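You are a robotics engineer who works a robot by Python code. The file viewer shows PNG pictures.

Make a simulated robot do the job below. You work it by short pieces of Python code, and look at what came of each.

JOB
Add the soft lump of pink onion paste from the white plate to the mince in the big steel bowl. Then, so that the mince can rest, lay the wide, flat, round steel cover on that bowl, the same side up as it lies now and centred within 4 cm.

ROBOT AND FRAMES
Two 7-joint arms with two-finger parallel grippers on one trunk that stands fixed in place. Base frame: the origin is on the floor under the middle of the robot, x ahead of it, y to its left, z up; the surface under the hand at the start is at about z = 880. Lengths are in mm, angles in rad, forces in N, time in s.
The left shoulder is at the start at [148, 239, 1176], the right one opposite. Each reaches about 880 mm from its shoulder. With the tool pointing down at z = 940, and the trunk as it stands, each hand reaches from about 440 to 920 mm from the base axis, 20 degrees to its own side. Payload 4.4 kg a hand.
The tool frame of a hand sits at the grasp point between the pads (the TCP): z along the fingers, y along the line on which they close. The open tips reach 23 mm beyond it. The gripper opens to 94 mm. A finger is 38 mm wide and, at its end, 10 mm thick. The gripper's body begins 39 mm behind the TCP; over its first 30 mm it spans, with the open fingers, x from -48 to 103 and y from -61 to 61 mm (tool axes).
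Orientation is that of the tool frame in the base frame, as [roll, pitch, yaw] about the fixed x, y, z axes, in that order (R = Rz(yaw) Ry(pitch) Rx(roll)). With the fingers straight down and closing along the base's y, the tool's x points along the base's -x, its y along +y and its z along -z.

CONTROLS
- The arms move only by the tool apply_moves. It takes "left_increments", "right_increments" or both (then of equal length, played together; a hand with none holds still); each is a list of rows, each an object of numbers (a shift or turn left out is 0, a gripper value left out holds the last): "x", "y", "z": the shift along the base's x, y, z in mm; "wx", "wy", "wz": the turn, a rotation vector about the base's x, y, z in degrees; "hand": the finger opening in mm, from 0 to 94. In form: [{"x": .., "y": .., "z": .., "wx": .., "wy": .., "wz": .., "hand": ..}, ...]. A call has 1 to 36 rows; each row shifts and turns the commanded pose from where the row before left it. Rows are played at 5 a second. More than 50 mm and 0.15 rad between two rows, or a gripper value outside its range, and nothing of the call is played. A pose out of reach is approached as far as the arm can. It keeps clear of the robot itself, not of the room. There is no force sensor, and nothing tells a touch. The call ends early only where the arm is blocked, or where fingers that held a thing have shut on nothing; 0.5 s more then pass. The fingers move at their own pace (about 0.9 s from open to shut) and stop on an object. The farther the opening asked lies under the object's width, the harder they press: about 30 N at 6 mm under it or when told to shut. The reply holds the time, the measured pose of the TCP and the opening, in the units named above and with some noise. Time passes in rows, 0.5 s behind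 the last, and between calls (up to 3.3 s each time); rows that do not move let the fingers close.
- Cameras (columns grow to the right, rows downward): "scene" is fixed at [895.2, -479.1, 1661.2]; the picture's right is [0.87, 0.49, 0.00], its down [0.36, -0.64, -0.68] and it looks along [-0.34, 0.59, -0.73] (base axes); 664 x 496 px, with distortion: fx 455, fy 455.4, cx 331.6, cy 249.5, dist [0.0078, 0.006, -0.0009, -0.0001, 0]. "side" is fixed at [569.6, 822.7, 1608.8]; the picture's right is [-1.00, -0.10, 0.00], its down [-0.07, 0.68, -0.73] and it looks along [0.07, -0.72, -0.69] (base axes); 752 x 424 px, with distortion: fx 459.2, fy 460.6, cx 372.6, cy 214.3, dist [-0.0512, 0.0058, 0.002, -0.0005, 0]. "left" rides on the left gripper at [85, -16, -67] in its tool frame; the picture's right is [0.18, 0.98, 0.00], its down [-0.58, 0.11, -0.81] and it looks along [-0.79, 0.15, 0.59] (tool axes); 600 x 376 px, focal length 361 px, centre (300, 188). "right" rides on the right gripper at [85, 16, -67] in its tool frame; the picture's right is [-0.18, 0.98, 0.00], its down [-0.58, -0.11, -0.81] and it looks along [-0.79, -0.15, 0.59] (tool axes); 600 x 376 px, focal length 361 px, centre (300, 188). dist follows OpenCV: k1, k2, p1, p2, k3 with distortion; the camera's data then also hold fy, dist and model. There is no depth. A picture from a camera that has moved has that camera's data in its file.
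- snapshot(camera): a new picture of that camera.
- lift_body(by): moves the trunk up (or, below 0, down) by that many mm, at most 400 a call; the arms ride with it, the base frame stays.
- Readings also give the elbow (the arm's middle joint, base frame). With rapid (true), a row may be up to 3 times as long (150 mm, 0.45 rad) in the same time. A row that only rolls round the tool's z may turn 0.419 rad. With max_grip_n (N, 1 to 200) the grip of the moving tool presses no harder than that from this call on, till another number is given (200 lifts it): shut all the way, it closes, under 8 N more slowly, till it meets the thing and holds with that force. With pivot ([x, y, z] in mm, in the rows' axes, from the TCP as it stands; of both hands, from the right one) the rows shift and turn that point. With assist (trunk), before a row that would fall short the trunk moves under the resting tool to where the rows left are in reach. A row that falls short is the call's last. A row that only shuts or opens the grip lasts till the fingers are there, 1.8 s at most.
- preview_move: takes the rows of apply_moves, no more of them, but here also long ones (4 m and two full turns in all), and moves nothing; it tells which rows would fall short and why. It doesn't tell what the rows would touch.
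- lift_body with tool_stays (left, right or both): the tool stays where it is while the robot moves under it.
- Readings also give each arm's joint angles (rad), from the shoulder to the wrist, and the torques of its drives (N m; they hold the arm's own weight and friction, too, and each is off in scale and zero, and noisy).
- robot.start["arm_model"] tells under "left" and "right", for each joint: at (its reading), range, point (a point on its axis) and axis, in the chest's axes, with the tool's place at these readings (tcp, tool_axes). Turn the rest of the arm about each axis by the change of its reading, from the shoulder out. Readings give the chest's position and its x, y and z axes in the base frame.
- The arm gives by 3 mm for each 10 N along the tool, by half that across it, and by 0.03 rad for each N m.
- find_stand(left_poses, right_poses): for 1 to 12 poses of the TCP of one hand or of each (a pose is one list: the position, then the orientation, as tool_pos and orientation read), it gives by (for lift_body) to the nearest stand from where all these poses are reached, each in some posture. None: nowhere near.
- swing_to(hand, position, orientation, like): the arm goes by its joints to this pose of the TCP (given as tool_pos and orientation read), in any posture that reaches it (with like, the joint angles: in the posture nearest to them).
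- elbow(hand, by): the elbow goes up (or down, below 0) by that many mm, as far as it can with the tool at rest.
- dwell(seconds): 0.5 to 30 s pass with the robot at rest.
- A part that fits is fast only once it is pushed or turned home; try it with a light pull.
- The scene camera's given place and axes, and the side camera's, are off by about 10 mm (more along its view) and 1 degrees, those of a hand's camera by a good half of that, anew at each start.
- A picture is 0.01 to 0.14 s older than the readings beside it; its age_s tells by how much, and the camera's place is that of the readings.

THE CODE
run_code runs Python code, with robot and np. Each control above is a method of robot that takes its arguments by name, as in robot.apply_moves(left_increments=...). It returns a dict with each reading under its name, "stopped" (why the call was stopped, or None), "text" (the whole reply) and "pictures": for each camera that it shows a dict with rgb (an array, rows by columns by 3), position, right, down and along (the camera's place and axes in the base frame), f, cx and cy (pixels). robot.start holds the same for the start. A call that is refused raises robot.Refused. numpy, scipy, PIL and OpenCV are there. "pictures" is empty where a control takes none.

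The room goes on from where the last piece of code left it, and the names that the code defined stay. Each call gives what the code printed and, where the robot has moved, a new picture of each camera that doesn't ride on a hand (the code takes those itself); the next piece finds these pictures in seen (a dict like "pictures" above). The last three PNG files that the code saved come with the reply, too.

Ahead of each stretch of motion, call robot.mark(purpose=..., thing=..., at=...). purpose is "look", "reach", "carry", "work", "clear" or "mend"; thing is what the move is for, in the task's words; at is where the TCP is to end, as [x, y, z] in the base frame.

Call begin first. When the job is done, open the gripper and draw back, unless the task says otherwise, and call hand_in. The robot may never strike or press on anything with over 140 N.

Request:
begin()

```text
The code runs in /workdir/runs/start0.
time_s: 0.0
left_tool_pos: [527.3, 334.0, 1239.4]
left_orientation: [-3.141, 0.0, 3.14]
left_grip_width: 93.8
left_joint angles: [1.471, 1.515, -0.553, 1.969, 1.943, -2.011, 0.935]
left_joint torques: [13.18, 8.38, 10.2, -0.53, 0.26, 0.01, 0.31]
left_elbow: [320.8, 566.7, 1244.5]
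right_tool_pos: [520.3, -102.3, 1260.5]
right_orientation: [3.141, 0.002, 3.141]
right_grip_width: 94.0
right_joint angles: [1.97, 1.038, -0.942, 1.941, -1.126, 1.895, -1.677]
right_joint torques: [19.85, 3.85, 7.64, -2.96, 0.2, -0.33, 0.36]
right_elbow: [455.4, -418.6, 1298.2]
trunk travel left (down, up): [-178.0, 211.0]
chest position: [101.5, -1.5, 1169.8]
chest axes: [[0.96, 0.0, -0.2799], [0.0, 1.0, 0.0], [0.2799, 0.0, 0.96]]
at 0 s; pictures: scene, side
```

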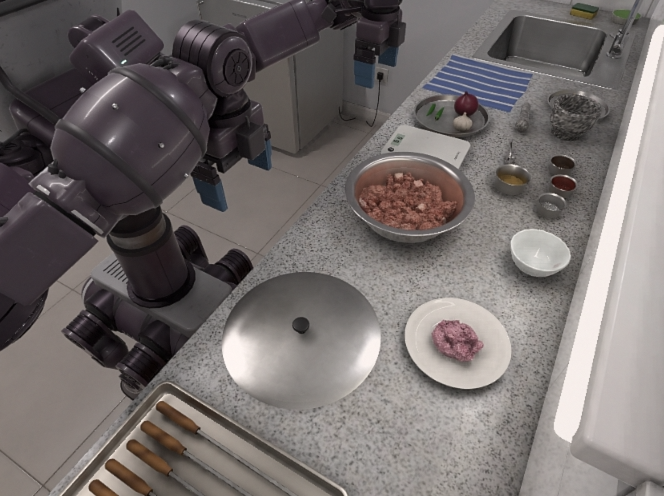

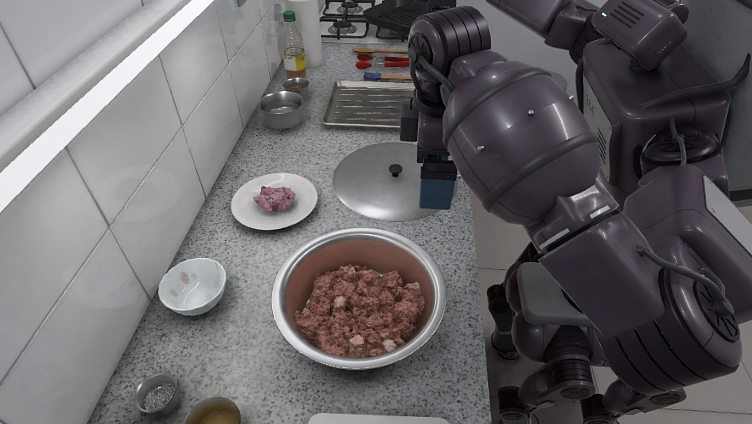

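```python
import cv2
from PIL import Image
print(robot.start.keys())
for k,v in robot.start['pictures'].items():
    print(k,{a:b for a,b in v.items() if a!='rgb'})
print(robot.start['arm_model'])
P0=robot.start['pictures']
def crop(p,box,s,name):
    im=Image.fromarray(np.asarray(p['rgb']).astype(np.uint8)).crop(box)
    im=im.resize((int(im.width*s),int(im.height*s)),Image.BICUBIC); im.save(name)
crop(P0['scene'],(200,130,540,430),3.5,'a.png')
crop(P0['side'],(210,120,480,390),4,'b.png')
r=robot.snapshot(camera='right')
R0=r['pictures']['right']
print({a:b for a,b in R0.items() if a!='rgb'})
crop(R0,(0,0,600,376),2,'c.png')
```

```text
dict_keys(['stopped', 'text', 'time_s', 'left_tool_pos', 'left_orientation', 'left_grip_width', 'left_joint angles', 'left_joint torques', 'left_elbow', 'right_tool_pos', 'right_orientation', 'right_grip_width', 'right_joint angles', 'right_joint torques', 'right_elbow', 'trunk travel left (down, up)', 'chest position', 'chest axes', 'pictures', 'arm_model'])
scene {'position': array([ 895.2, -479.1, 1661.2]), 'right': array([0.8698, 0.4934, 0.    ]), 'down': array([ 0.3605, -0.6355, -0.6827]), 'along': array([-0.3369,  0.5939, -0.7307]), 'f': 455.0, 'cx': 331.6, 'cy': 249.5, 'fy': 455.4, 'dist': array([ 0.0078,  0.006 , -0.0009, -0.0001,  0.    ]), 'model': 'radial', 'age_s': 0.07}
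right {'position': array([ 434.5,  -86.4, 1328.5]), 'right': array([ 1.845e-01,  9.829e-01, -2.000e-04]), 'down': array([ 0.5814, -0.1089,  0.8063]), 'along': array([ 0.7924, -0.1488, -0.5915]), 'f': 360.7, 'cx': 300.0, 'cy': 188.0, 'age_s': 0.031}
left {'position': array([ 442.5,  319.6, 1306.8]), 'right': array([-0.181 ,  0.9835, -0.001 ]), 'down': array([0.5833, 0.1083, 0.805 ]), 'along': array([ 0.7919,  0.1451, -0.5932]), 'f': 360.7, 'cx': 300.0, 'cy': 188.0, 'age_s': 0.043}
side {'position': array([ 569.6,  822.7, 1608.8]), 'right': array([-0.9953, -0.0968,  0.    ]), 'down': array([-0.0664,  0.683 , -0.7274]), 'along': array([ 0.0704, -0.724 , -0.6862]), 'f': 459.2, 'cx': 372.6, 'cy': 214.3, 'fy': 460.6, 'dist': array([-0.0512,  0.0058,  0.002 , -0.0005,  0.    ]), 'model': 'radial', 'age_s': 0.11}
{'left': {'at': [1.47201, 1.51495, -0.55309, 1.96856, 1.94255, -2.0101, 0.93637], 'range': [[-1.15192, 2.96706], [-0.40143, 2.56563], [-2.56563, 2.56563], [0.03491, 2.51327], [-2.86234, 2.86234], [-2.00713, 2.00713], [-3.00197, 3.00197]], 'point': [[20.0, 170.8, 0.0], [41.7, 239.0, 18.8], [80.7, 340.7, 46.2], [189.7, 565.0, 132.7], [250.6, 505.8, 210.3], [343.4, 334.3, 341.5], [358.7, 334.3, 288.7]], 'axis': [[0.0, -0.9553, -0.2955], [0.0987, -0.2941, 0.9507], [-0.3467, -0.9057, -0.2442], [0.7419, -0.1054, -0.6622], [-0.3948, 0.7295, -0.5585], [-0.7744, -0.5914, -0.225], [-0.2795, 0.0008, 0.9601]], 'slides': [False, False, False, False, False, False, False], 'tcp': [388.6, 334.2, 186.0], 'tool_axes': [[-0.9601, 0.0017, -0.2795], [0.0019, 1.0, -0.0003], [0.2795, -0.0008, -0.9601]]}, 'right': {'at': [1.97013, 1.03865, -0.9423, 1.94116, -1.12626, 1.89508, -1.67779], 'range': [[-1.15192, 2.96706], [-0.40143, 2.56563], [-2.56563, 2.56563], [0.03491, 2.51327], [-2.86234, 2.86234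], [-2.00713, 2.00713], [-3.00197, 3.00197]], 'point': [[20.0, -170.8, 0.0], [40.1, -235.8, 29.0], [116.6, -298.5, 82.2], [303.8, -419.7, 223.5], [328.0, -322.9, 280.7], [329.9, -101.4, 359.5], [345.3, -101.4, 306.6]], 'axis': [[0.0, -0.9553, 0.2955], [0.3887, -0.2723, -0.8802], [0.6812, -0.5583, 0.4735], [-0.6792, -0.2406, 0.6934], [0.0082, 0.9422, 0.3349], [-0.9547, 0.107, -0.2778], [0.2795, 0.0006, -0.9602]], 'slides': [False, False, False, False, False, False, False], 'tcp': [375.2, -101.3, 203.9], 'tool_axes': [[-0.9602, 0.0003, -0.2795], [0.0001, 1.0, 0.0006], [0.2795, 0.0006, -0.9602]]}}
{'position': array([ 434.5,  -86.4, 1328.5]), 'right': array([ 1.845e-01,  9.829e-01, -2.000e-04]), 'down': array([ 0.5814, -0.1089,  0.8063]), 'along': array([ 0.7924, -0.1488, -0.5915]), 'f': 360.7, 'cx': 300.0, 'cy': 188.0, 'age_s': 0.031}
at 0 s; pictures: a.png, b.png, c.png
```

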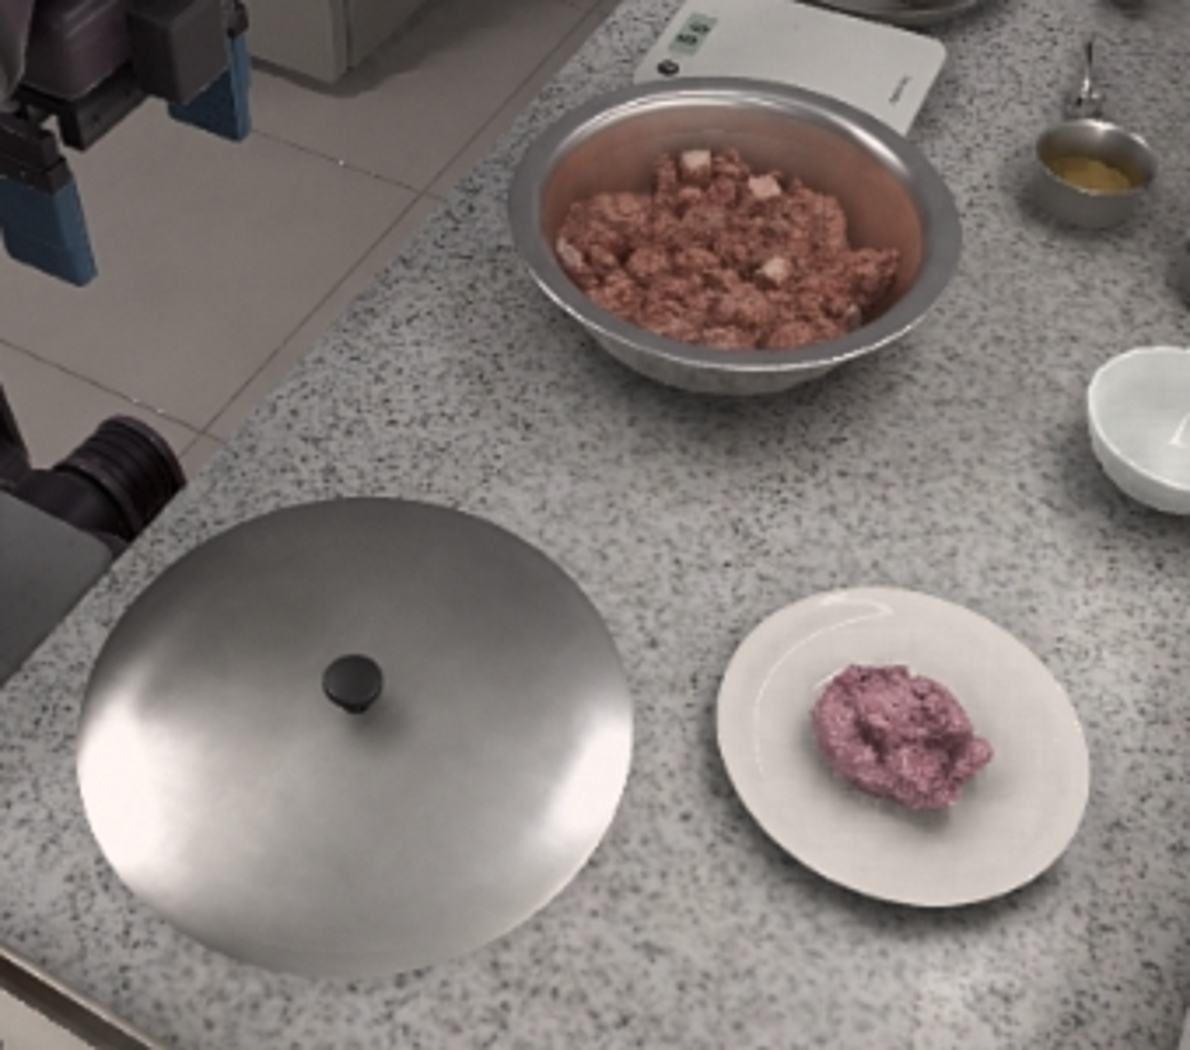

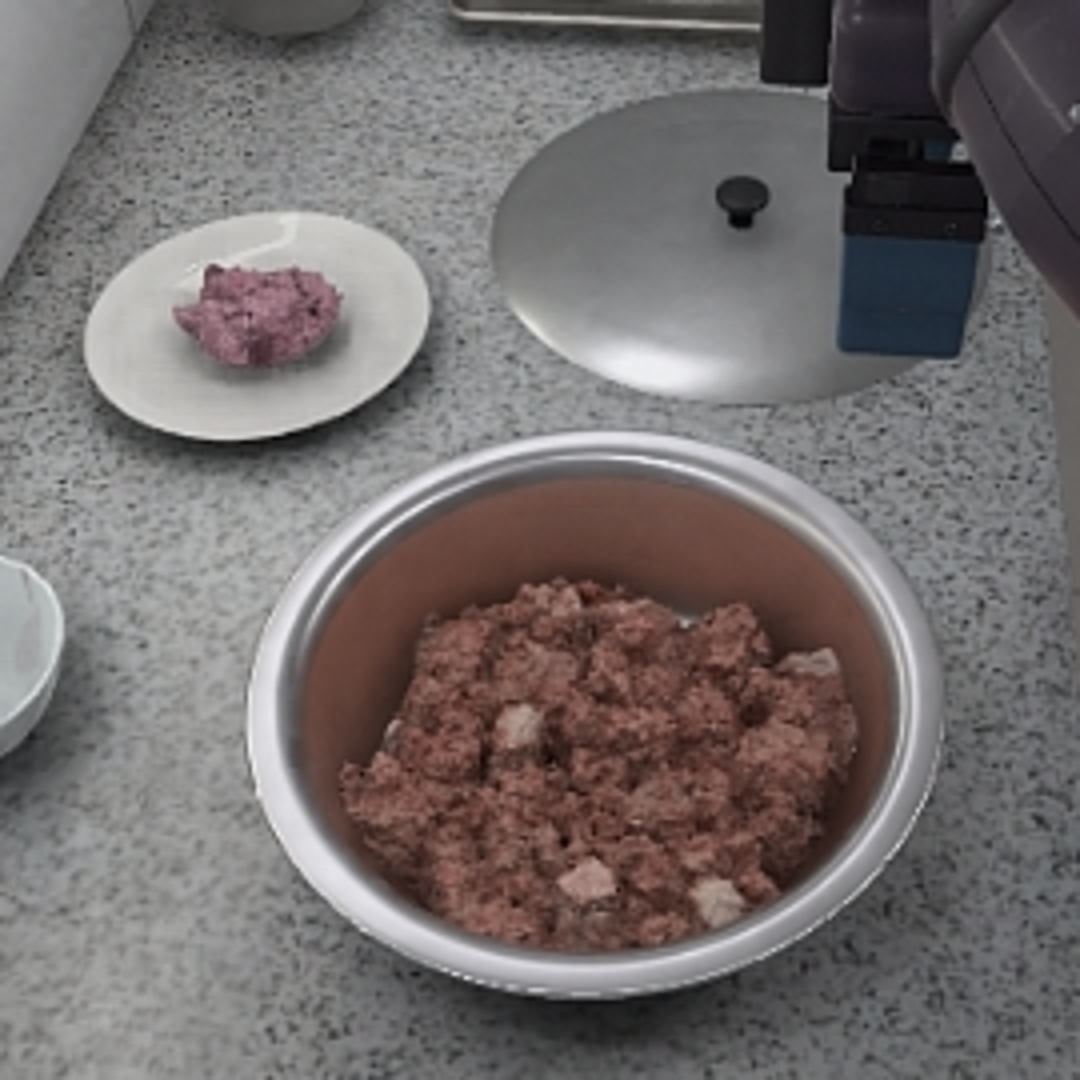

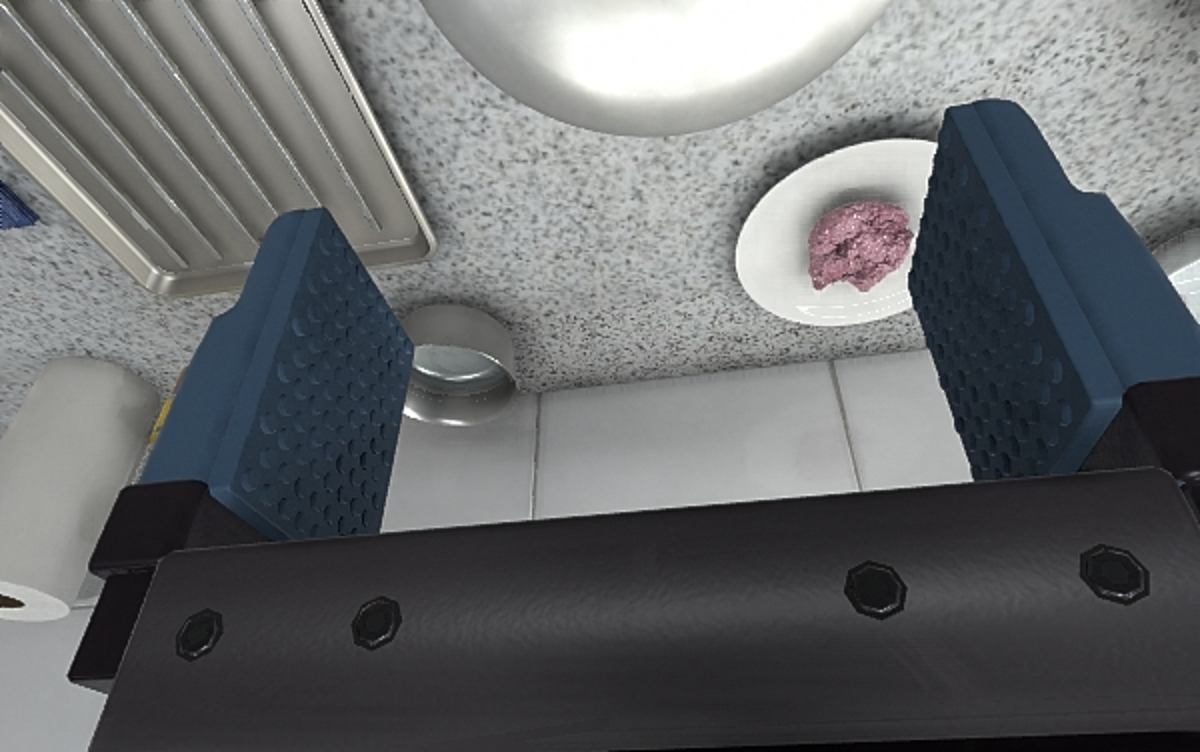

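```python
r=robot.snapshot(camera='left')
L0=r['pictures']['left']
crop(L0,(0,0,600,376),2,'c.png')
def ray(p,u,v):
    f=p['f'];fy=p.get('fy',f)
    K=np.array([[f,0,p['cx']],[0,fy,p['cy']],[0,0,1.]])
    d=np.array(p.get('dist',np.zeros(5)),float)
    x,y=cv2.undistortPoints(np.array([[[u,v]]],float),K,d)[0,0]
    w=x*np.array(p['right'])+y*np.array(p['down'])+np.array(p['along'])
    return np.array(p['position'],float),w/np.linalg.norm(w)
def onz(p,u,v,z):
    o,w=ray(p,u,v); return o+w*(z-o[2])/w[2]
def tri(obs):
    A=np.zeros((3,3));b=np.zeros(3)
    rs=[ray(*o) for o in obs]
    for o,w in rs:
        M=np.eye(3)-np.outer(w,w);A+=M;b+=M@o
    X=np.linalg.solve(A,b)
    return X.round(1),[round(float(np.linalg.norm(np.cross(X-o,w))),1) for o,w in rs]
def proj(p,X):
    X=np.atleast_2d(np.array(X,float))-np.array(p['position'])
    C=np.stack([X@np.array(p['right']),X@np.array(p['down']),X@np.array(p['along'])],1)
    f=p['f'];fy=p.get('fy',f)
    K=np.array([[f,0,p['cx']],[0,fy,p['cy']],[0,0,1.]])
    d=np.array(p.get('dist',np.zeros(5)),float)
    return cv2.projectPoints(C,np.zeros(3),np.zeros(3),K,d)[0][:,0]
S=P0['scene'];D=P0['side']
sc=lambda u,v:(S,200+u/3.5-.5,130+v/3.5-.5)
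sd=lambda u,v:(D,210+u/4-.5,120+v/4-.5)
print('knob',tri([sc(352,679),sd(742,193)]))
print('lump',tri([sc(897,730),sd(260,308)]),tri([sc(897,730),sd(260,308),(R0,430,123)]))
print('plate',tri([sc(903,745),sd(258,325)]))
print('cube1',tri([sc(776,268),sd(520,722)]))
print('cube2',tri([sc(764,185),sd(587,878)]))
print('cube3',tri([sc(695,160),sd(717,898)]))
```

```text
knob (array([599.4, -76.6, 919.4]), [2.5, 2.5])
lump (array([871.4,  47.7, 910.2]), [1.9, 1.9]) (array([870.8,  45.7, 907.2]), [3.1, 3.6, 4.4])
plate (array([875.7,  48.5, 897.5]), [0.6, 0.6])
cube1 (array([676.6, 339.8, 935.8]), [0.7, 0.7])
cube2 (array([636.5, 416.6, 938.4]), [0.2, 0.2])
cube3 (array([581.7, 420. , 937.5]), [0.4, 0.4])
at 0 s; pictures: c.png
```

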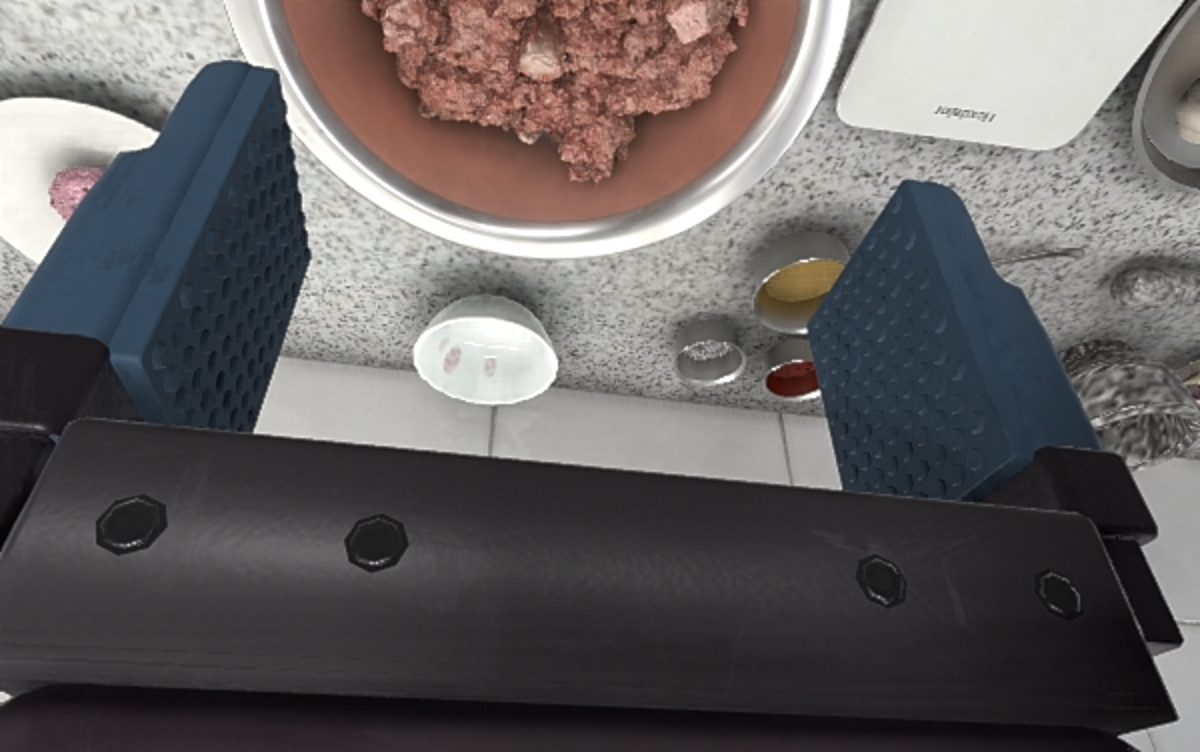

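```python
from scipy.optimize import least_squares
from scipy.spatial.transform import Rotation as Rot
rr=lambda u,v:(R0,u/2-.5,v/2-.5)
ll=lambda u,v:(L0,u/2-.5,v/2-.5)
bowl=[sc(*q) for q in [(509,205),(540,135),(620,90),(720,76),(830,98),(915,152),(961,235),(925,320),(840,363),(750,371),(640,344),(550,290)]]+\
 [sd(*q) for q in [(247,720),(290,580),(400,480),(600,430),(780,476),(900,590),(944,720),(900,860),(770,960),(590,999),(420,960),(300,860)]]+\
 [ll(*q) for q in [(222,0),(300,141),(420,229),(560,258),(700,222),(800,133),(851,0)]]
cover=[sc(*q) for q in [(77,765),(105,640),(200,541),(370,496),(520,539),(605,630),(634,730),(590,860),(480,950),(200,935),(110,855)]]+\
 [sd(*q) for q in [(490,250),(530,165),(620,107),(740,87),(530,338),(620,388),(740,404),(850,387)]]+\
 [rr(*q) for q in [(418,0),(500,88),(650,136),(800,88),(890,0)]]
plate=[sc(*q) for q in [(716,715),(760,620),(870,586),(990,622),(1065,695),(1089,775),(1040,872),(935,906),(820,870),(745,795)]]+\
 [sd(*q) for q in [(84,340),(130,265),(200,226),(300,211),(390,240),(430,305),(390,380),(300,429),(220,440),(130,412)]]+\
 [rr(*q) for q in [(736,255),(770,190),(830,151),(900,138),(760,304),(830,325),(900,312)]]
def fitc(obs,x0):
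    def res(x): return [np.linalg.norm(onz(*o,x[2])[:2]-x[:2])-x[3] for o in obs]
    s=least_squares(res,x0); return s.x.round(1),s.fun.round(1)
print('bowl',*fitc(bowl,[640,350,980,160]))
print('cover',*fitc(cover,[600,-77,880,160]))
print('plate',*fitc(plate,[875,48,900,110]))
def top(p,z,x0,x1,y0,y1,s=2):
    xs=np.arange(x1,x0,-1/s);ys=np.arange(y1,y0,-1/s)
    X,Y=np.meshgrid(xs,ys,indexing='ij')
    uv=proj(p,np.stack([X.ravel(),Y.ravel(),np.full(X.size,z)],1)).reshape(*X.shape,2).astype(np.float32)
    im=cv2.remap(np.ascontiguousarray(p['rgb']).astype(np.uint8),uv[...,0],uv[...,1],cv2.INTER_CUBIC)
    for x in range(int(np.ceil(x0/20)*20),int(x1),20):
        for y in range(int(np.ceil(y0/20)*20),int(y1),20):
            cv2.circle(im,(int((y1-y)*s),int((x1-x)*s)),1,(0,255,0),-1)
        cv2.putText(im,str(x),(0,int((x1-x)*s)+4),0,.4,(0,0,255),1)
    for y in range(int(np.ceil(y0/20)*20),int(y1),20):
        cv2.putText(im,str(y),(int((y1-y)*s)-10,10),0,.35,(0,0,255),1)
    return im
Image.fromarray(np.hstack([top(p,905,790,960,-40,130,3) for p in (S,D,R0)])).save('a.png')
crop(S,(160,90,290,220),7,'b.png')
crop(S,(330,0,430,100),8,'c.png')
```

```text
bowl [638.2 335.8 970.8 148.4] [ -1.2   2.4   6.   10.7  10.5   6.5   6.1   5.4   3.9   1.2  -5.1  -4.2
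   4.5   4.5   3.9   0.5  -4.7  -7.3  -1.4   2.8   2.6   3.4   3.3   2.4
   9.9   3.   -6.8 -16.2 -19.4 -16.3 -10.9]
cover [597.3 -77.4 887.7 156.6] [-0.7  0.7  3.7  3.7  1.7 -0.6  1.4  1.1  0.9 -4.9 -2.9  4.4 -0.8  0.9
  2.   7.9  5.  -1.7 -6.3  3.6  0.8 -3.3 -7.2 -9.3]
plate [871.1  48.5 903.  100. ] [-0.5  2.3  3.   2.5  2.1  1.1 -0.9 -0.8 -3.3 -4.4  3.8  1.8  1.4  0.8
 -2.9 -4.3 -6.  -3.3 -0.2  0.   4.2  5.5  5.6  2.1  0.2 -3.9 -5.9]
at 0 s; pictures: a.png, b.png, c.png
```

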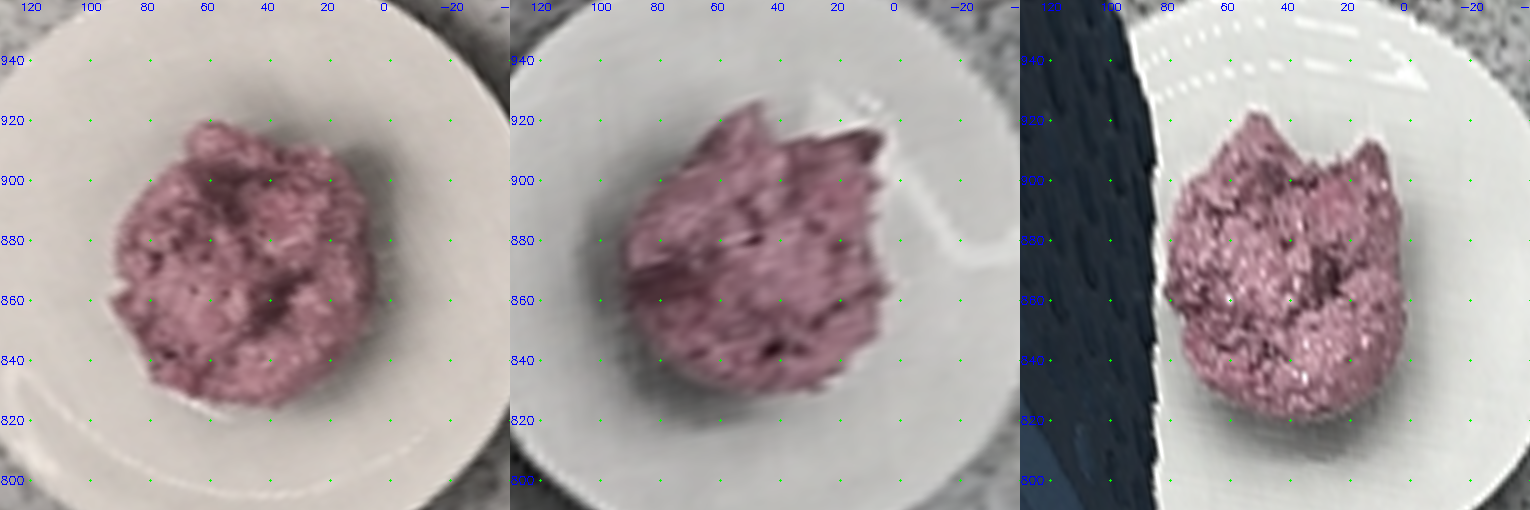

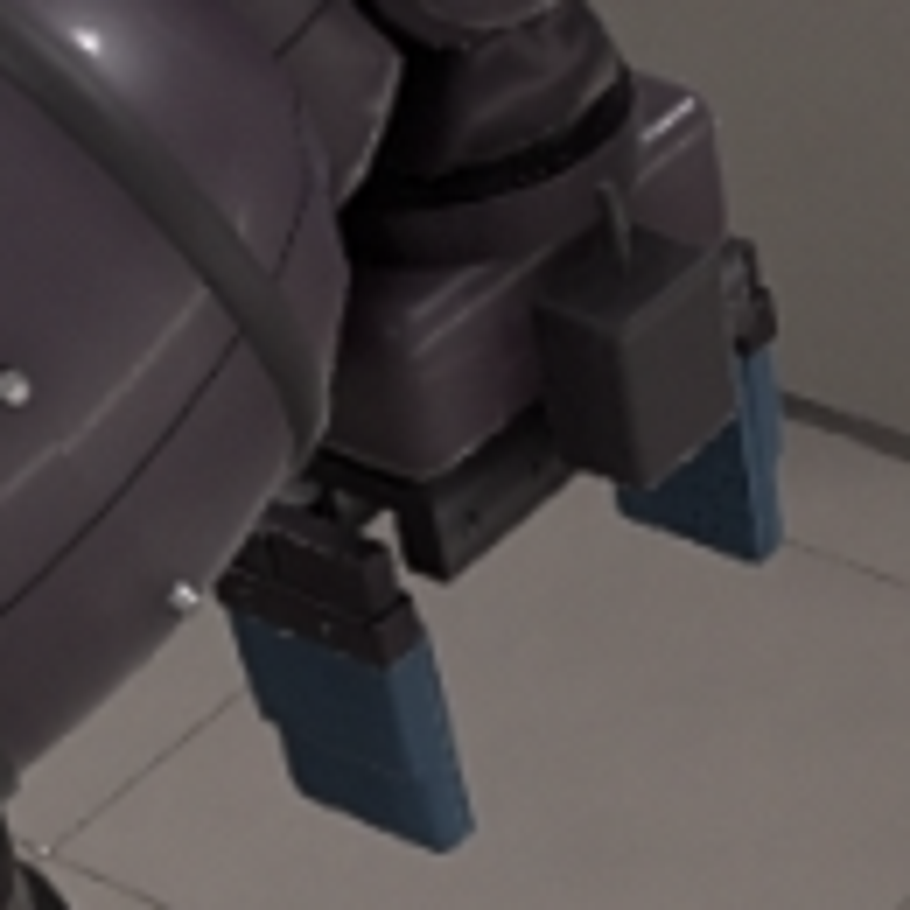

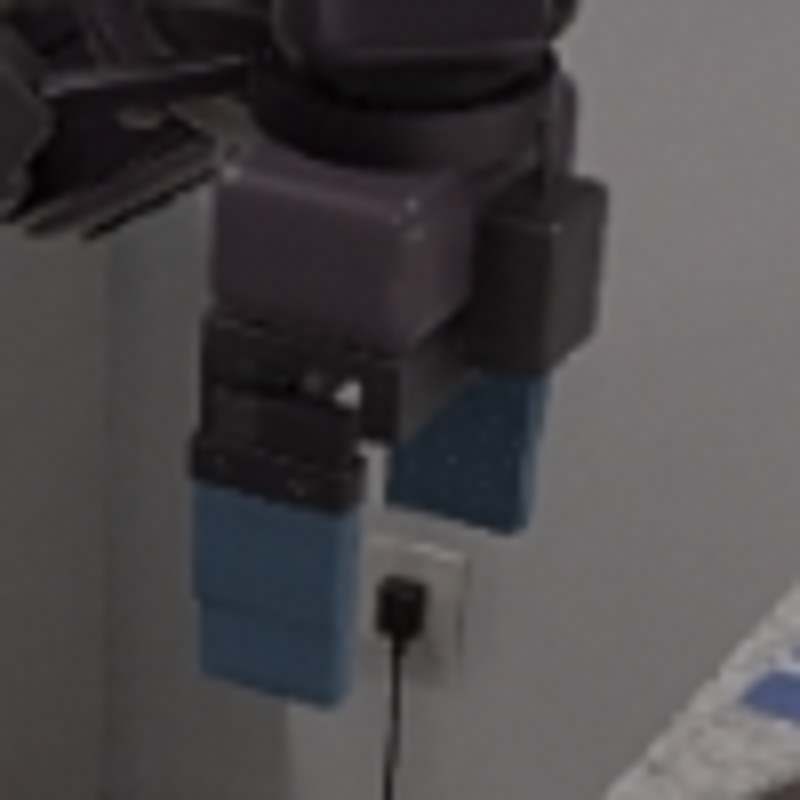

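```python
def rect(p,z,x0,x1,y0,y1,s=1):
    xs=np.arange(x1,x0,-1/s);ys=np.arange(y1,y0,-1/s)
    X,Y=np.meshgrid(xs,ys,indexing='ij')
    PP=np.stack([X.ravel(),Y.ravel(),np.full(X.size,z)],1)
    uv=proj(p,PP).reshape(*X.shape,2).astype(np.float32)
    dep=((PP-p['position'])@p['along']).reshape(X.shape)
    uv[dep<20]=-100
    return cv2.remap(np.ascontiguousarray(p['rgb']).astype(np.uint8),uv[...,0],uv[...,1],cv2.INTER_CUBIC)
BOX=(400,1080,-450,750)
def match(pa,pb,z=880,h=24,sr=28,th=.55,step=30,BOX=BOX):
    ims=[]
    for p in (pa,pb):
        g=cv2.cvtColor(rect(p,z,*BOX),cv2.COLOR_RGB2GRAY).astype(np.float32)
        ims.append((g,cv2.GaussianBlur(g,(0,0),1.3)-cv2.GaussianBlur(g,(0,0),5)))
    out=[]
    (ga,A),(gb,B)=ims
    for i in range(h+sr,A.shape[0]-h-sr,step):
        for j in range(h+sr,A.shape[1]-h-sr,step):
            t=A[i-h:i+h+1,j-h:j+h+1]
            if ga[i-h:i+h+1,j-h:j+h+1].min()<10 or t.std()<2: continue
            if np.abs(t).max()>4.5*t.std(): continue
            m=cv2.matchTemplate(B[i-h-sr:i+h+sr+1,j-h-sr:j+h+sr+1],t,cv2.TM_CCOEFF_NORMED)
            a,b=np.unravel_index(m.argmax(),m.shape)
            if m[a,b]<th or a in(0,2*sr) or b in (0,2*sr): continue
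            m2=m.copy();m2[max(0,a-5):a+6,max(0,b-5):b+6]=0
            if m2.max()>m[a,b]-.2: continue
            da=.5*(m[a-1,b]-m[a+1,b])/(m[a-1,b]-2*m[a,b]+m[a+1,b]);db=.5*(m[a,b-1]-m[a,b+1])/(m[a,b-1]-2*m[a,b]+m[a,b+1])
            Xa=[BOX[1]-i,BOX[3]-j,z];Xb=[BOX[1]-(i+a-sr+da),BOX[3]-(j+b-sr+db),z]
            out.append((proj(pa,Xa)[0],proj(pb,Xb)[0],np.array(Xa),np.array(Xb),m[a,b]))
    return out
cams={'S':S,'D':D,'R0':R0,'L0':L0}
M={}
for a,b in [('S','D'),('S','R0'),('S','L0'),('D','R0'),('D','L0')]:
    M[a,b]=match(cams[a],cams[b]);print(a,b,len(M[a,b]))
    for m in M[a,b][::max(1,len(M[a,b])//8)]: print('   ',m[2][:2],(m[3]-m[2])[:2].round(1),round(float(m[4]),2))
Image.fromarray(np.vstack([np.hstack([rect(p,880,*BOX,.7) for p in q]) for q in ((S,D),(R0,L0))])).save('a.png')
def tips(pos,ori,w):
    Rm=Rot.from_euler('xyz',ori).as_matrix()
    return np.array([np.array(pos)+Rm@np.array([sx*19,sy*(w/2+t),23]) for sy in(-1,1) for t in (0,10) for sx in (-1,1)])
st=robot.start
TR=tips(st['right_tool_pos'],st['right_orientation'],94);TL=tips(st['left_tool_pos'],st['left_orientation'],94)
def over(p,pts,box,s):
    im=np.array(Image.fromarray(np.asarray(p['rgb']).astype(np.uint8)).crop(box).resize((int((box[2]-box[0])*s),int((box[3]-box[1])*s)),Image.BICUBIC))
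    for k,(u,v) in enumerate(proj(p,pts)):
        if abs(u)<5000 and abs(v)<5000: cv2.circle(im,(int((u+.5-box[0])*s),int((v+.5-box[1])*s)),2,(0,255,0),-1)
    return im
Image.fromarray(np.hstack([over(S,TR,(180,130,280,230),5),over(S,TL,(330,10,430,110),5),over(D,TL,(390,130,490,230),5)])).save('b.png')
Image.fromarray(np.vstack([over(R0,TR,(0,0,600,250),2),over(L0,TL,(0,0,600,250),2)])).save('c.png')
```

```text
S D 106
    [1028  548] [ -1.8 -14.6] 0.88
    [998 188] [ 2.  -7.2] 0.94
    [938 188] [ 2.7 -8.2] 0.86
    [878 428] [  0.8 -13.8] 0.56
    [848 248] [  3.1 -10.9] 0.95
    [818 -82] [ 6.1 -6.5] 0.75
    [ 728 -202] [ 7.2 -7.7] 0.81
    [518  98] [  6.1 -14.7] 0.9
    [458  98] [  6.1 -15.5] 0.91
S R0 58
    [1028  398] [-13.  24.] 0.89
    [1028  -82] [ 0.8 -5.3] 0.73
    [ 938 -172] [ 2. -5.] 0.93
    [ 878 -172] [ 2.2 -5.8] 0.97
    [818 218] [ -2.4 -13.1] 0.67
    [788 -82] [ 1.6 -7.8] 0.96
    [ 758 -172] [ 2.9 -7. ] 0.91
    [698 308] [  3.9 -18. ] 0.64
    [ 578 -292] [-7.  12.8] 0.7
S L0 23
    [1028  218] [-15.6 -22.9] 0.69
    [998 248] [-15.4 -23.6] 0.58
    [998 188] [-15.5 -21.7] 0.84
    [968 188] [-14.8 -21.4] 0.55
    [938 248] [-14.  -23.4] 0.92
    [908 308] [-12.6 -24.8] 0.63
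    [908 248] [-13.4 -23.1] 0.93
    [878 278] [-12.3 -24.2] 0.73
    [878 218] [-12.9 -21.9] 0.94
    [ 818 -112] [-23.8  26.1] 0.61
    [608 308] [-25.8  19. ] 0.76
    [578 338] [-0.7 26. ] 1.0
D R0 76
    [1028   98] [-5.3 -3.2] 0.73
    [998 428] [-26.9 -24. ] 1.0
    [ 968 -232] [-3.9 -1.6] 0.7
    [ 908 -172] [-4.4 -1.2] 0.82
    [ 878 -292] [-3.9 -0.4] 0.73
    [ 818 -112] [-4.6 -0.6] 0.84
    [ 788 -262] [-4.   0.7] 0.82
    [ 728 -202] [-4.1  0.9] 0.89
    [ 668 -262] [-3.8  2.5] 0.77
D L0 41
    [1028  518] [-13.6 -20.3] 0.7
    [1028 -172] [  6. -19.] 0.99
    [968 458] [-13.7 -18. ] 0.89
    [938 428] [-13.6 -17.1] 0.92
    [908 458] [-12.9 -16.9] 0.96
    [908 218] [-16.1 -12.8] 0.95
    [878 218] [-15.7 -12.2] 0.95
    [758 518] [ -9.3 -15. ] 0.6
    [578 308] [-21.8  27. ] 0.81
at 0 s; pictures: a.png, b.png, c.png
```

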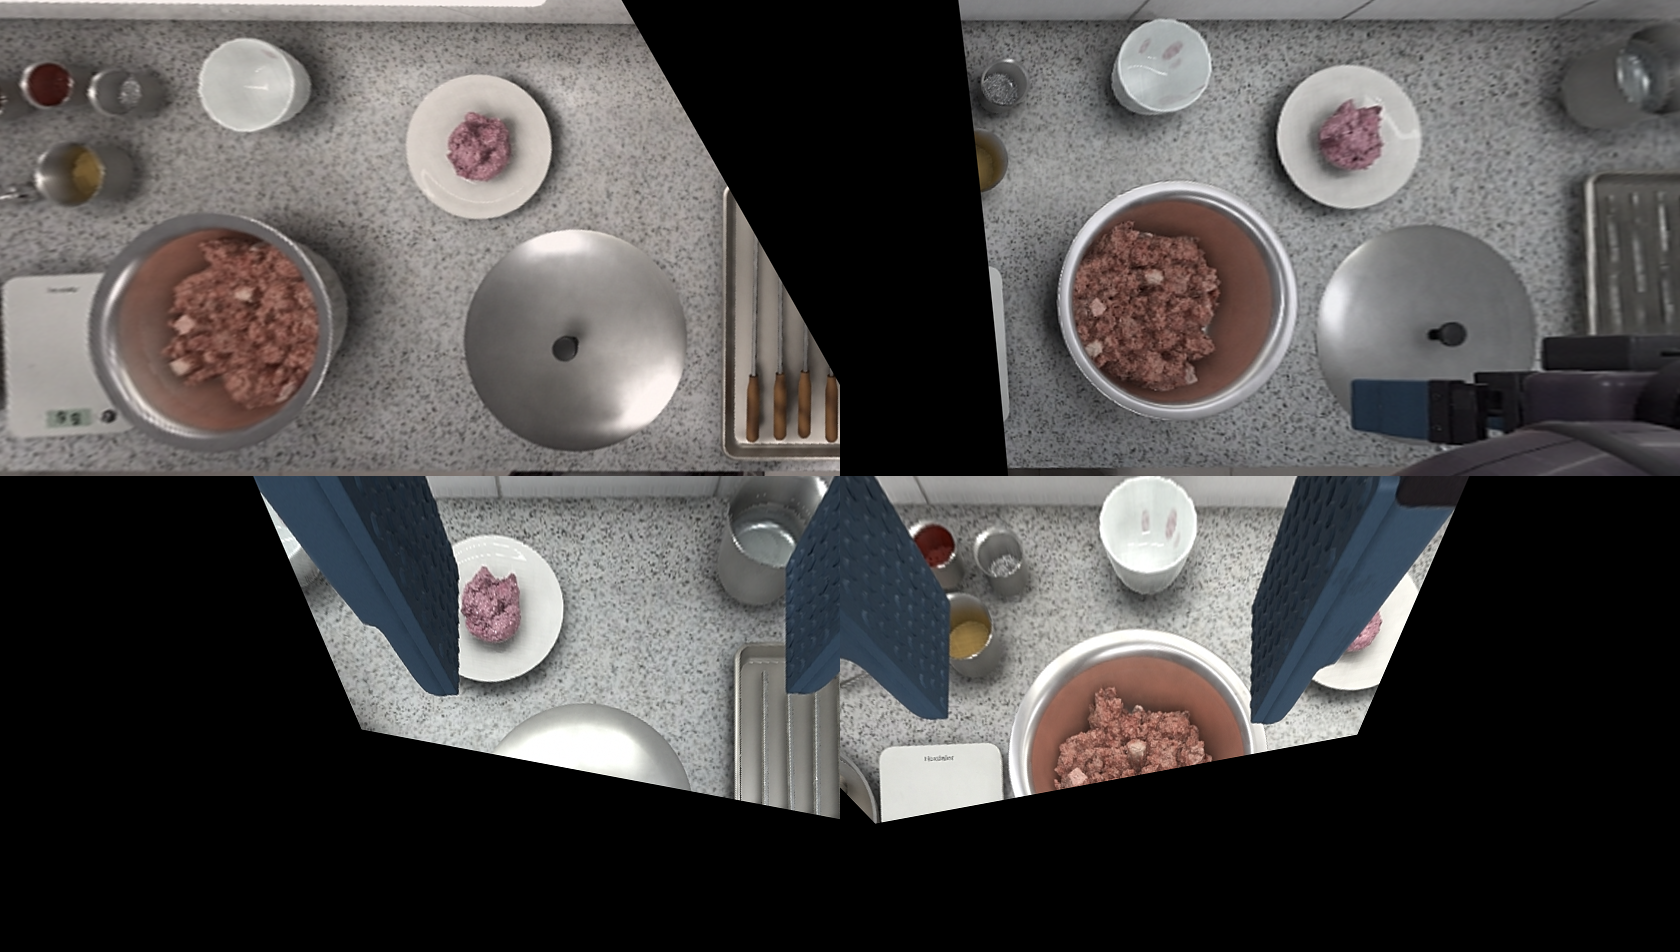

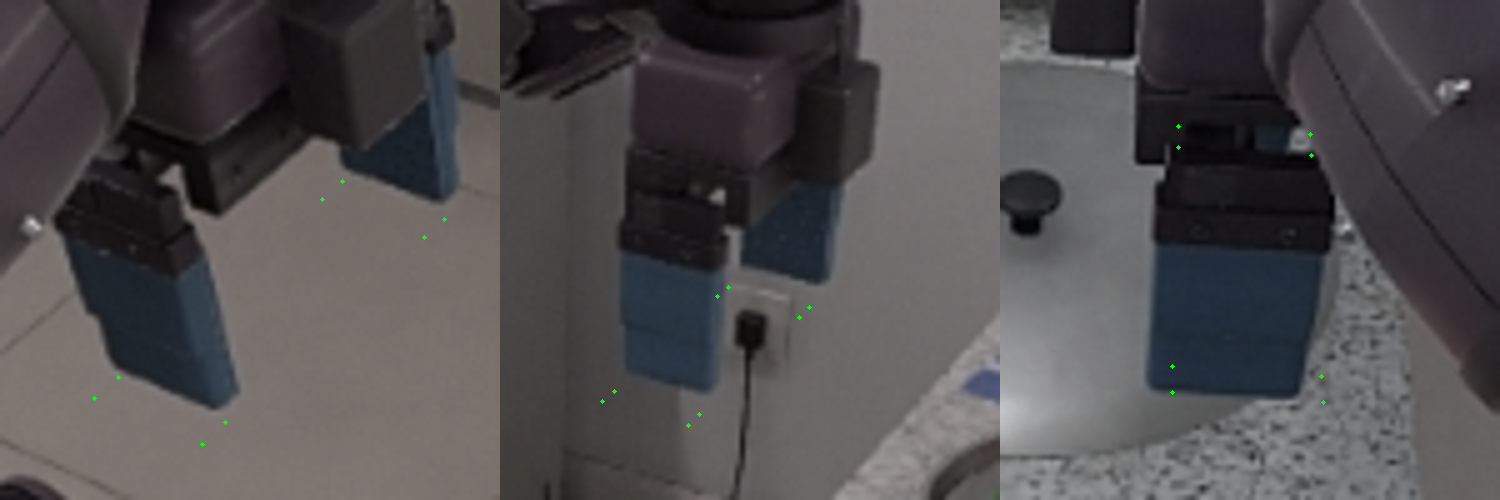

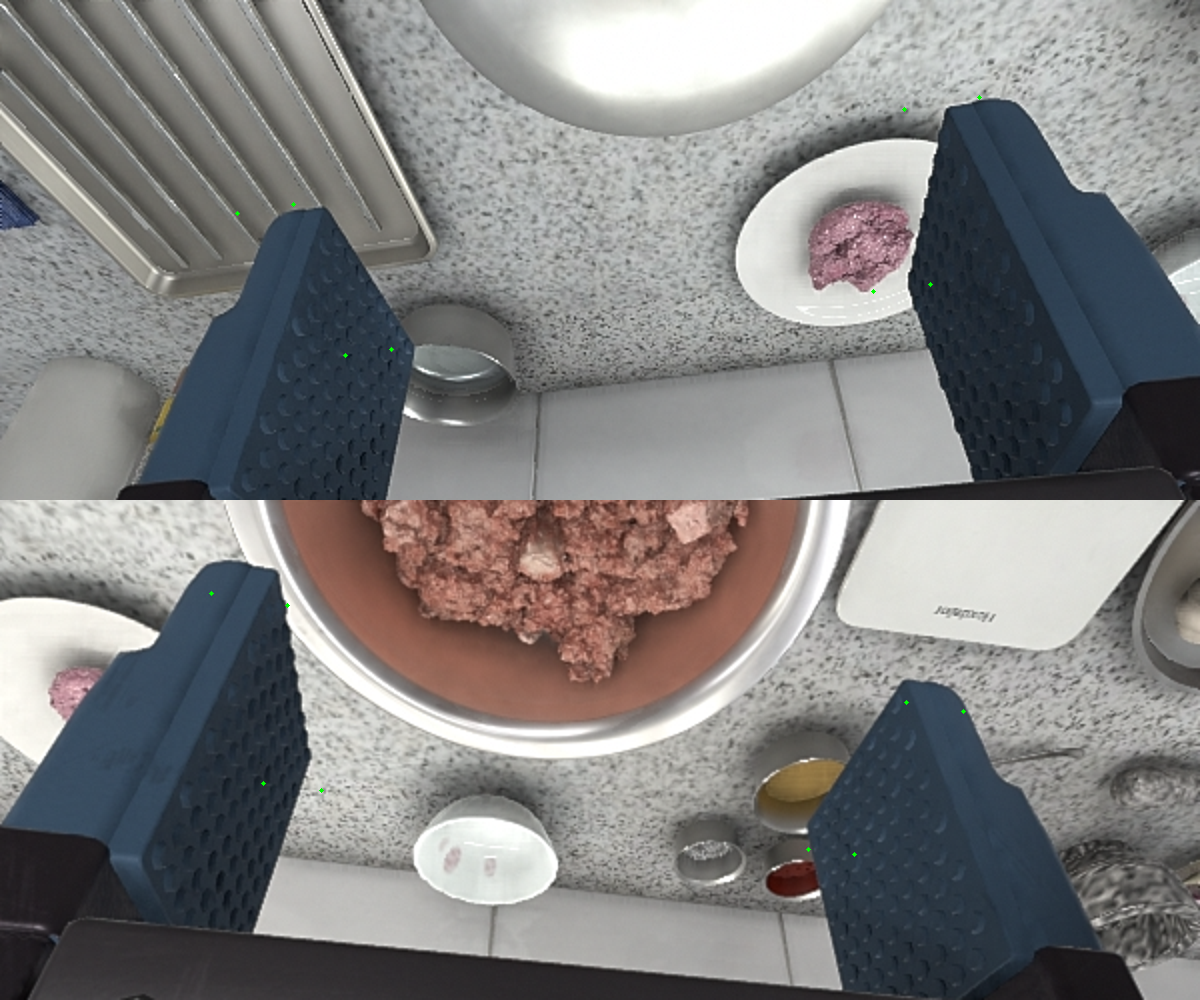

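```python
def adj(p,x):
    q=dict(p);B=np.stack([p['right'],p['down'],p['along']],1)
    B2=B@Rot.from_rotvec(x[3:6]/1000).as_matrix()
    q['position']=np.array(p['position'])+B@x[:3];q['right'],q['down'],q['along']=B2.T
    return q
def rays(p,uv):
    f=p['f'];fy=p.get('fy',f)
    K=np.array([[f,0,p['cx']],[0,fy,p['cy']],[0,0,1.]])
    d=np.array(p.get('dist',np.zeros(5)),float)
    xy=cv2.undistortPoints(np.array(uv,float).reshape(-1,1,2),K,d)[:,0]
    return xy[:,:1]*p['right']+xy[:,1:]*p['down']+p['along']
def onzs(p,uv,z):
    w=rays(p,uv);return p['position']+w*((z-p['position'][2])/w[:,2:])
# index: sy*4+t*2+sx ; tool +x = base -x
def ix(yp,outer,xp): return yp*4+outer*2+(0 if xp else 1)
fix=[]
for (a,uv) in [((0,1,0),(108,367)),((0,1,1),(220,411)),((0,0,1),(240,393)),((1,0,0),(341,166)),((1,0,1),(443,204)),((1,1,1),(459,187))]:
    fix.append(('S',TR[ix(*a)],np.array(uv)/5+[179.5,129.5],.7))
for (a,uv) in [((0,1,0),(124,370)),((0,1,1),(210,394)),((0,0,1),(220,384)),((1,0,0),(241,264)),((1,0,1),(323,285)),((1,1,1),(331,276))]:
    fix.append(('S',TL[ix(*a)],np.array(uv)/5+[329.5,9.5],.7))
for (a,uv) in [((1,1,1),(148,390)),((1,1,0),(300,399))]:
    fix.append(('D',TL[ix(*a)],np.array(uv)/5+[389.5,129.5],.7))
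for (a,uv) in [((0,0,0),(325,207)),((0,0,1),(414,347)),((0,1,0),(272,214)),((1,0,0),(947,106)),((1,0,1),(908,284)),((1,1,0),(1015,96))]:
    fix.append(('R0',TR[ix(*a)],np.array(uv)/2-.5,3))
for (a,uv) in [((0,0,0),(278,70)),((0,0,1),(311,260)),((0,1,0),(205,58)),((1,0,0),(905,179)),((1,0,1),(808,325)),((1,1,0),(955,186))]:
    fix.append(('L0',TL[ix(*a)],np.array(uv)/2-.5,3))
slot=lambda k:'SDRL'.index(k[0])
def BA(x0=None,keep=None):
    def parts(x):
        C={k:adj(p,x[slot(k)*6:slot(k)*6+6]) for k,p in cams.items()}
        d={}
        for (a,b),m in M.items():
            if not m: continue
            ua=np.array([q[0] for q in m]);ub=np.array([q[1] for q in m])
            d[a,b]=(onzs(C[a],ua,x[24])-onzs(C[b],ub,x[24]))[:,:2]
        return C,d
    def res(x):
        C,d=parts(x);r=[]
        for k,v in d.items():
            r.append((v[keep[k]] if keep else v).ravel()/1.5)
        for c,X,uv,s in fix: r.append((proj(C[c],X)[0]-uv)/s)
        sig=np.array([7,7,12,12,12,12]*2+[4,4,5,7,7,7]*2)
        r.append(x[:24]/sig);r.append([(x[24]-880)/8])
        return np.concatenate(r)
    if x0 is None: x0=np.r_[np.zeros(24),880]
    s=least_squares(res,x0,loss='linear' if keep else 'soft_l1',diff_step=None)
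    C,d=parts(s.x)
    return s,C,{k:np.linalg.norm(v,axis=1)<3 for k,v in d.items()},d
s,C,keep,d=BA();s,C,keep,d=BA(s.x,keep)
print(s.x[:24].reshape(4,6).round(1),s.x[24],np.sqrt(np.linalg.inv(s.jac.T@s.jac)[24,24]))
for k in d: print(k,keep[k].sum(),len(keep[k]),d[k][keep[k]].std(0).round(2))
for c,X,uv,_ in fix: print(c,(proj(C[c],X)[0]-uv).round(1),end=';')
def cal(obs): 
    return [(C[[k for k in cams if cams[k] is o[0]][0]],o[1],o[2]) for o in obs]
print()
print('bowl',*fitc(cal(bowl),[640,350,980,160]))
print('cover',*fitc(cal(cover),[600,-77,880,160]))
print('plate',*fitc(cal(plate),[875,48,900,110]))
print('knob',tri(cal([sc(352,679),sd(742,193)])))
print('lump',tri(cal([sc(897,730),sd(260,308),(R0,430,123)])))
print('cube1',tri(cal([sc(776,268),sd(520,722),ll(541,55)])))
print('cube2',tri(cal([sc(764,185),sd(587,878),ll(688,20)])))
Image.fromarray(np.hstack([top(C[p],905,790,960,-40,130,3) for p in ('S','D','R0')])).save('a.png')
Image.fromarray(np.hstack([over(S,[[0,0,0]],(280,305,320,345),15),over(D,[[0,0,0]],(375,150,415,190),15)])).save('b.png')
```

```text
[[  1.2   2.    1.3 -10.2  -8.7  -3.4]
 [  9.    1.1  10.5   2.2  -3.1   6.2]
 [ -5.6   0.7  -0.1   3.9   0.6   3.6]
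 [ -0.5   4.3   0.5  -1.3  13.1  -6.8]] 878.8195810554508 0.8046527716113021
('S', 'D') 100 106 [0.21 0.33]
('S', 'R0') 45 58 [0.19 0.12]
('S', 'L0') 18 23 [0.23 0.15]
('D', 'R0') 65 76 [0.22 0.35]
('D', 'L0') 29 41 [0.15 0.17]
S [ 0.6 -0.3];S [-0.3  0.2];S [ 0.3 -0.5];S [-0.4  0.2];S [-0.3  0.3];S [0.3 0.1];S [-0.3 -0.1];S [-0.3 -0.1];S [ 0.  -0.4];S [-0.3 -0.1];S [-0.2 -0.1];S [ 0.2 -0.3];D [-0.1  0.3];D [0.3 0.4];R0 [ 1.3 -1.2];R0 [2.2 1.3];R0 [-0.5 -0.2];R0 [-2.9  0.4];R0 [-2.7  2.6];R0 [ 0.7 -0.5];L0 [ 1.2 -0.5];L0 [1.  1.4];L0 [-0.9 -1.2];L0 [-1.9 -0.8];L0 [-3.1  1.8];L0 [1.4 0.6];
bowl [637.1 328.  962.7 150.2] [ 0.7  1.4  0.6  1.7 -0.1 -3.1 -0.5  1.9  2.4  1.2 -3.5 -1.6 -0.8  0.7
  2.   1.  -2.9 -5.   0.5  3.7  1.8  0.5 -1.4 -3.2  1.4  1.2  0.4 -0.6
 -0.2  0.3 -0.4]
cover [596.3 -86.6 880.9 156.5] [ 0.5  1.   2.3  0.7 -1.  -2.2  0.9  1.5  1.7 -3.5 -1.4  0.6 -3.6 -0.1
  2.6  4.6  3.2 -1.3 -3.8  1.1 -0.3 -0.8 -1.1 -1.6]
plate [869.2  39.8 899.3  99.3] [ 0.5  1.2 -0.1 -0.8 -0.1  0.5  0.3  1.1 -1.1 -2.6  1.1 -0.4  0.1  1.
 -0.7 -0.3 -1.7 -0.4  0.9 -1.2  0.2  0.9  2.   0.6 -1.1 -0.6  0.6]
knob (array([595.9, -86.7, 911.2]), [0.5, 0.5])
lump (array([867.8,  38. , 904.1]), [0.5, 1.1, 1.1])
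cube1 (array([671. , 329.3, 924.1]), [2.1, 2.2, 3.3])
cube2 (array([631.7, 405. , 926.8]), [0.6, 0.5, 0.9])
at 0 s; pictures: a.png, b.png
```

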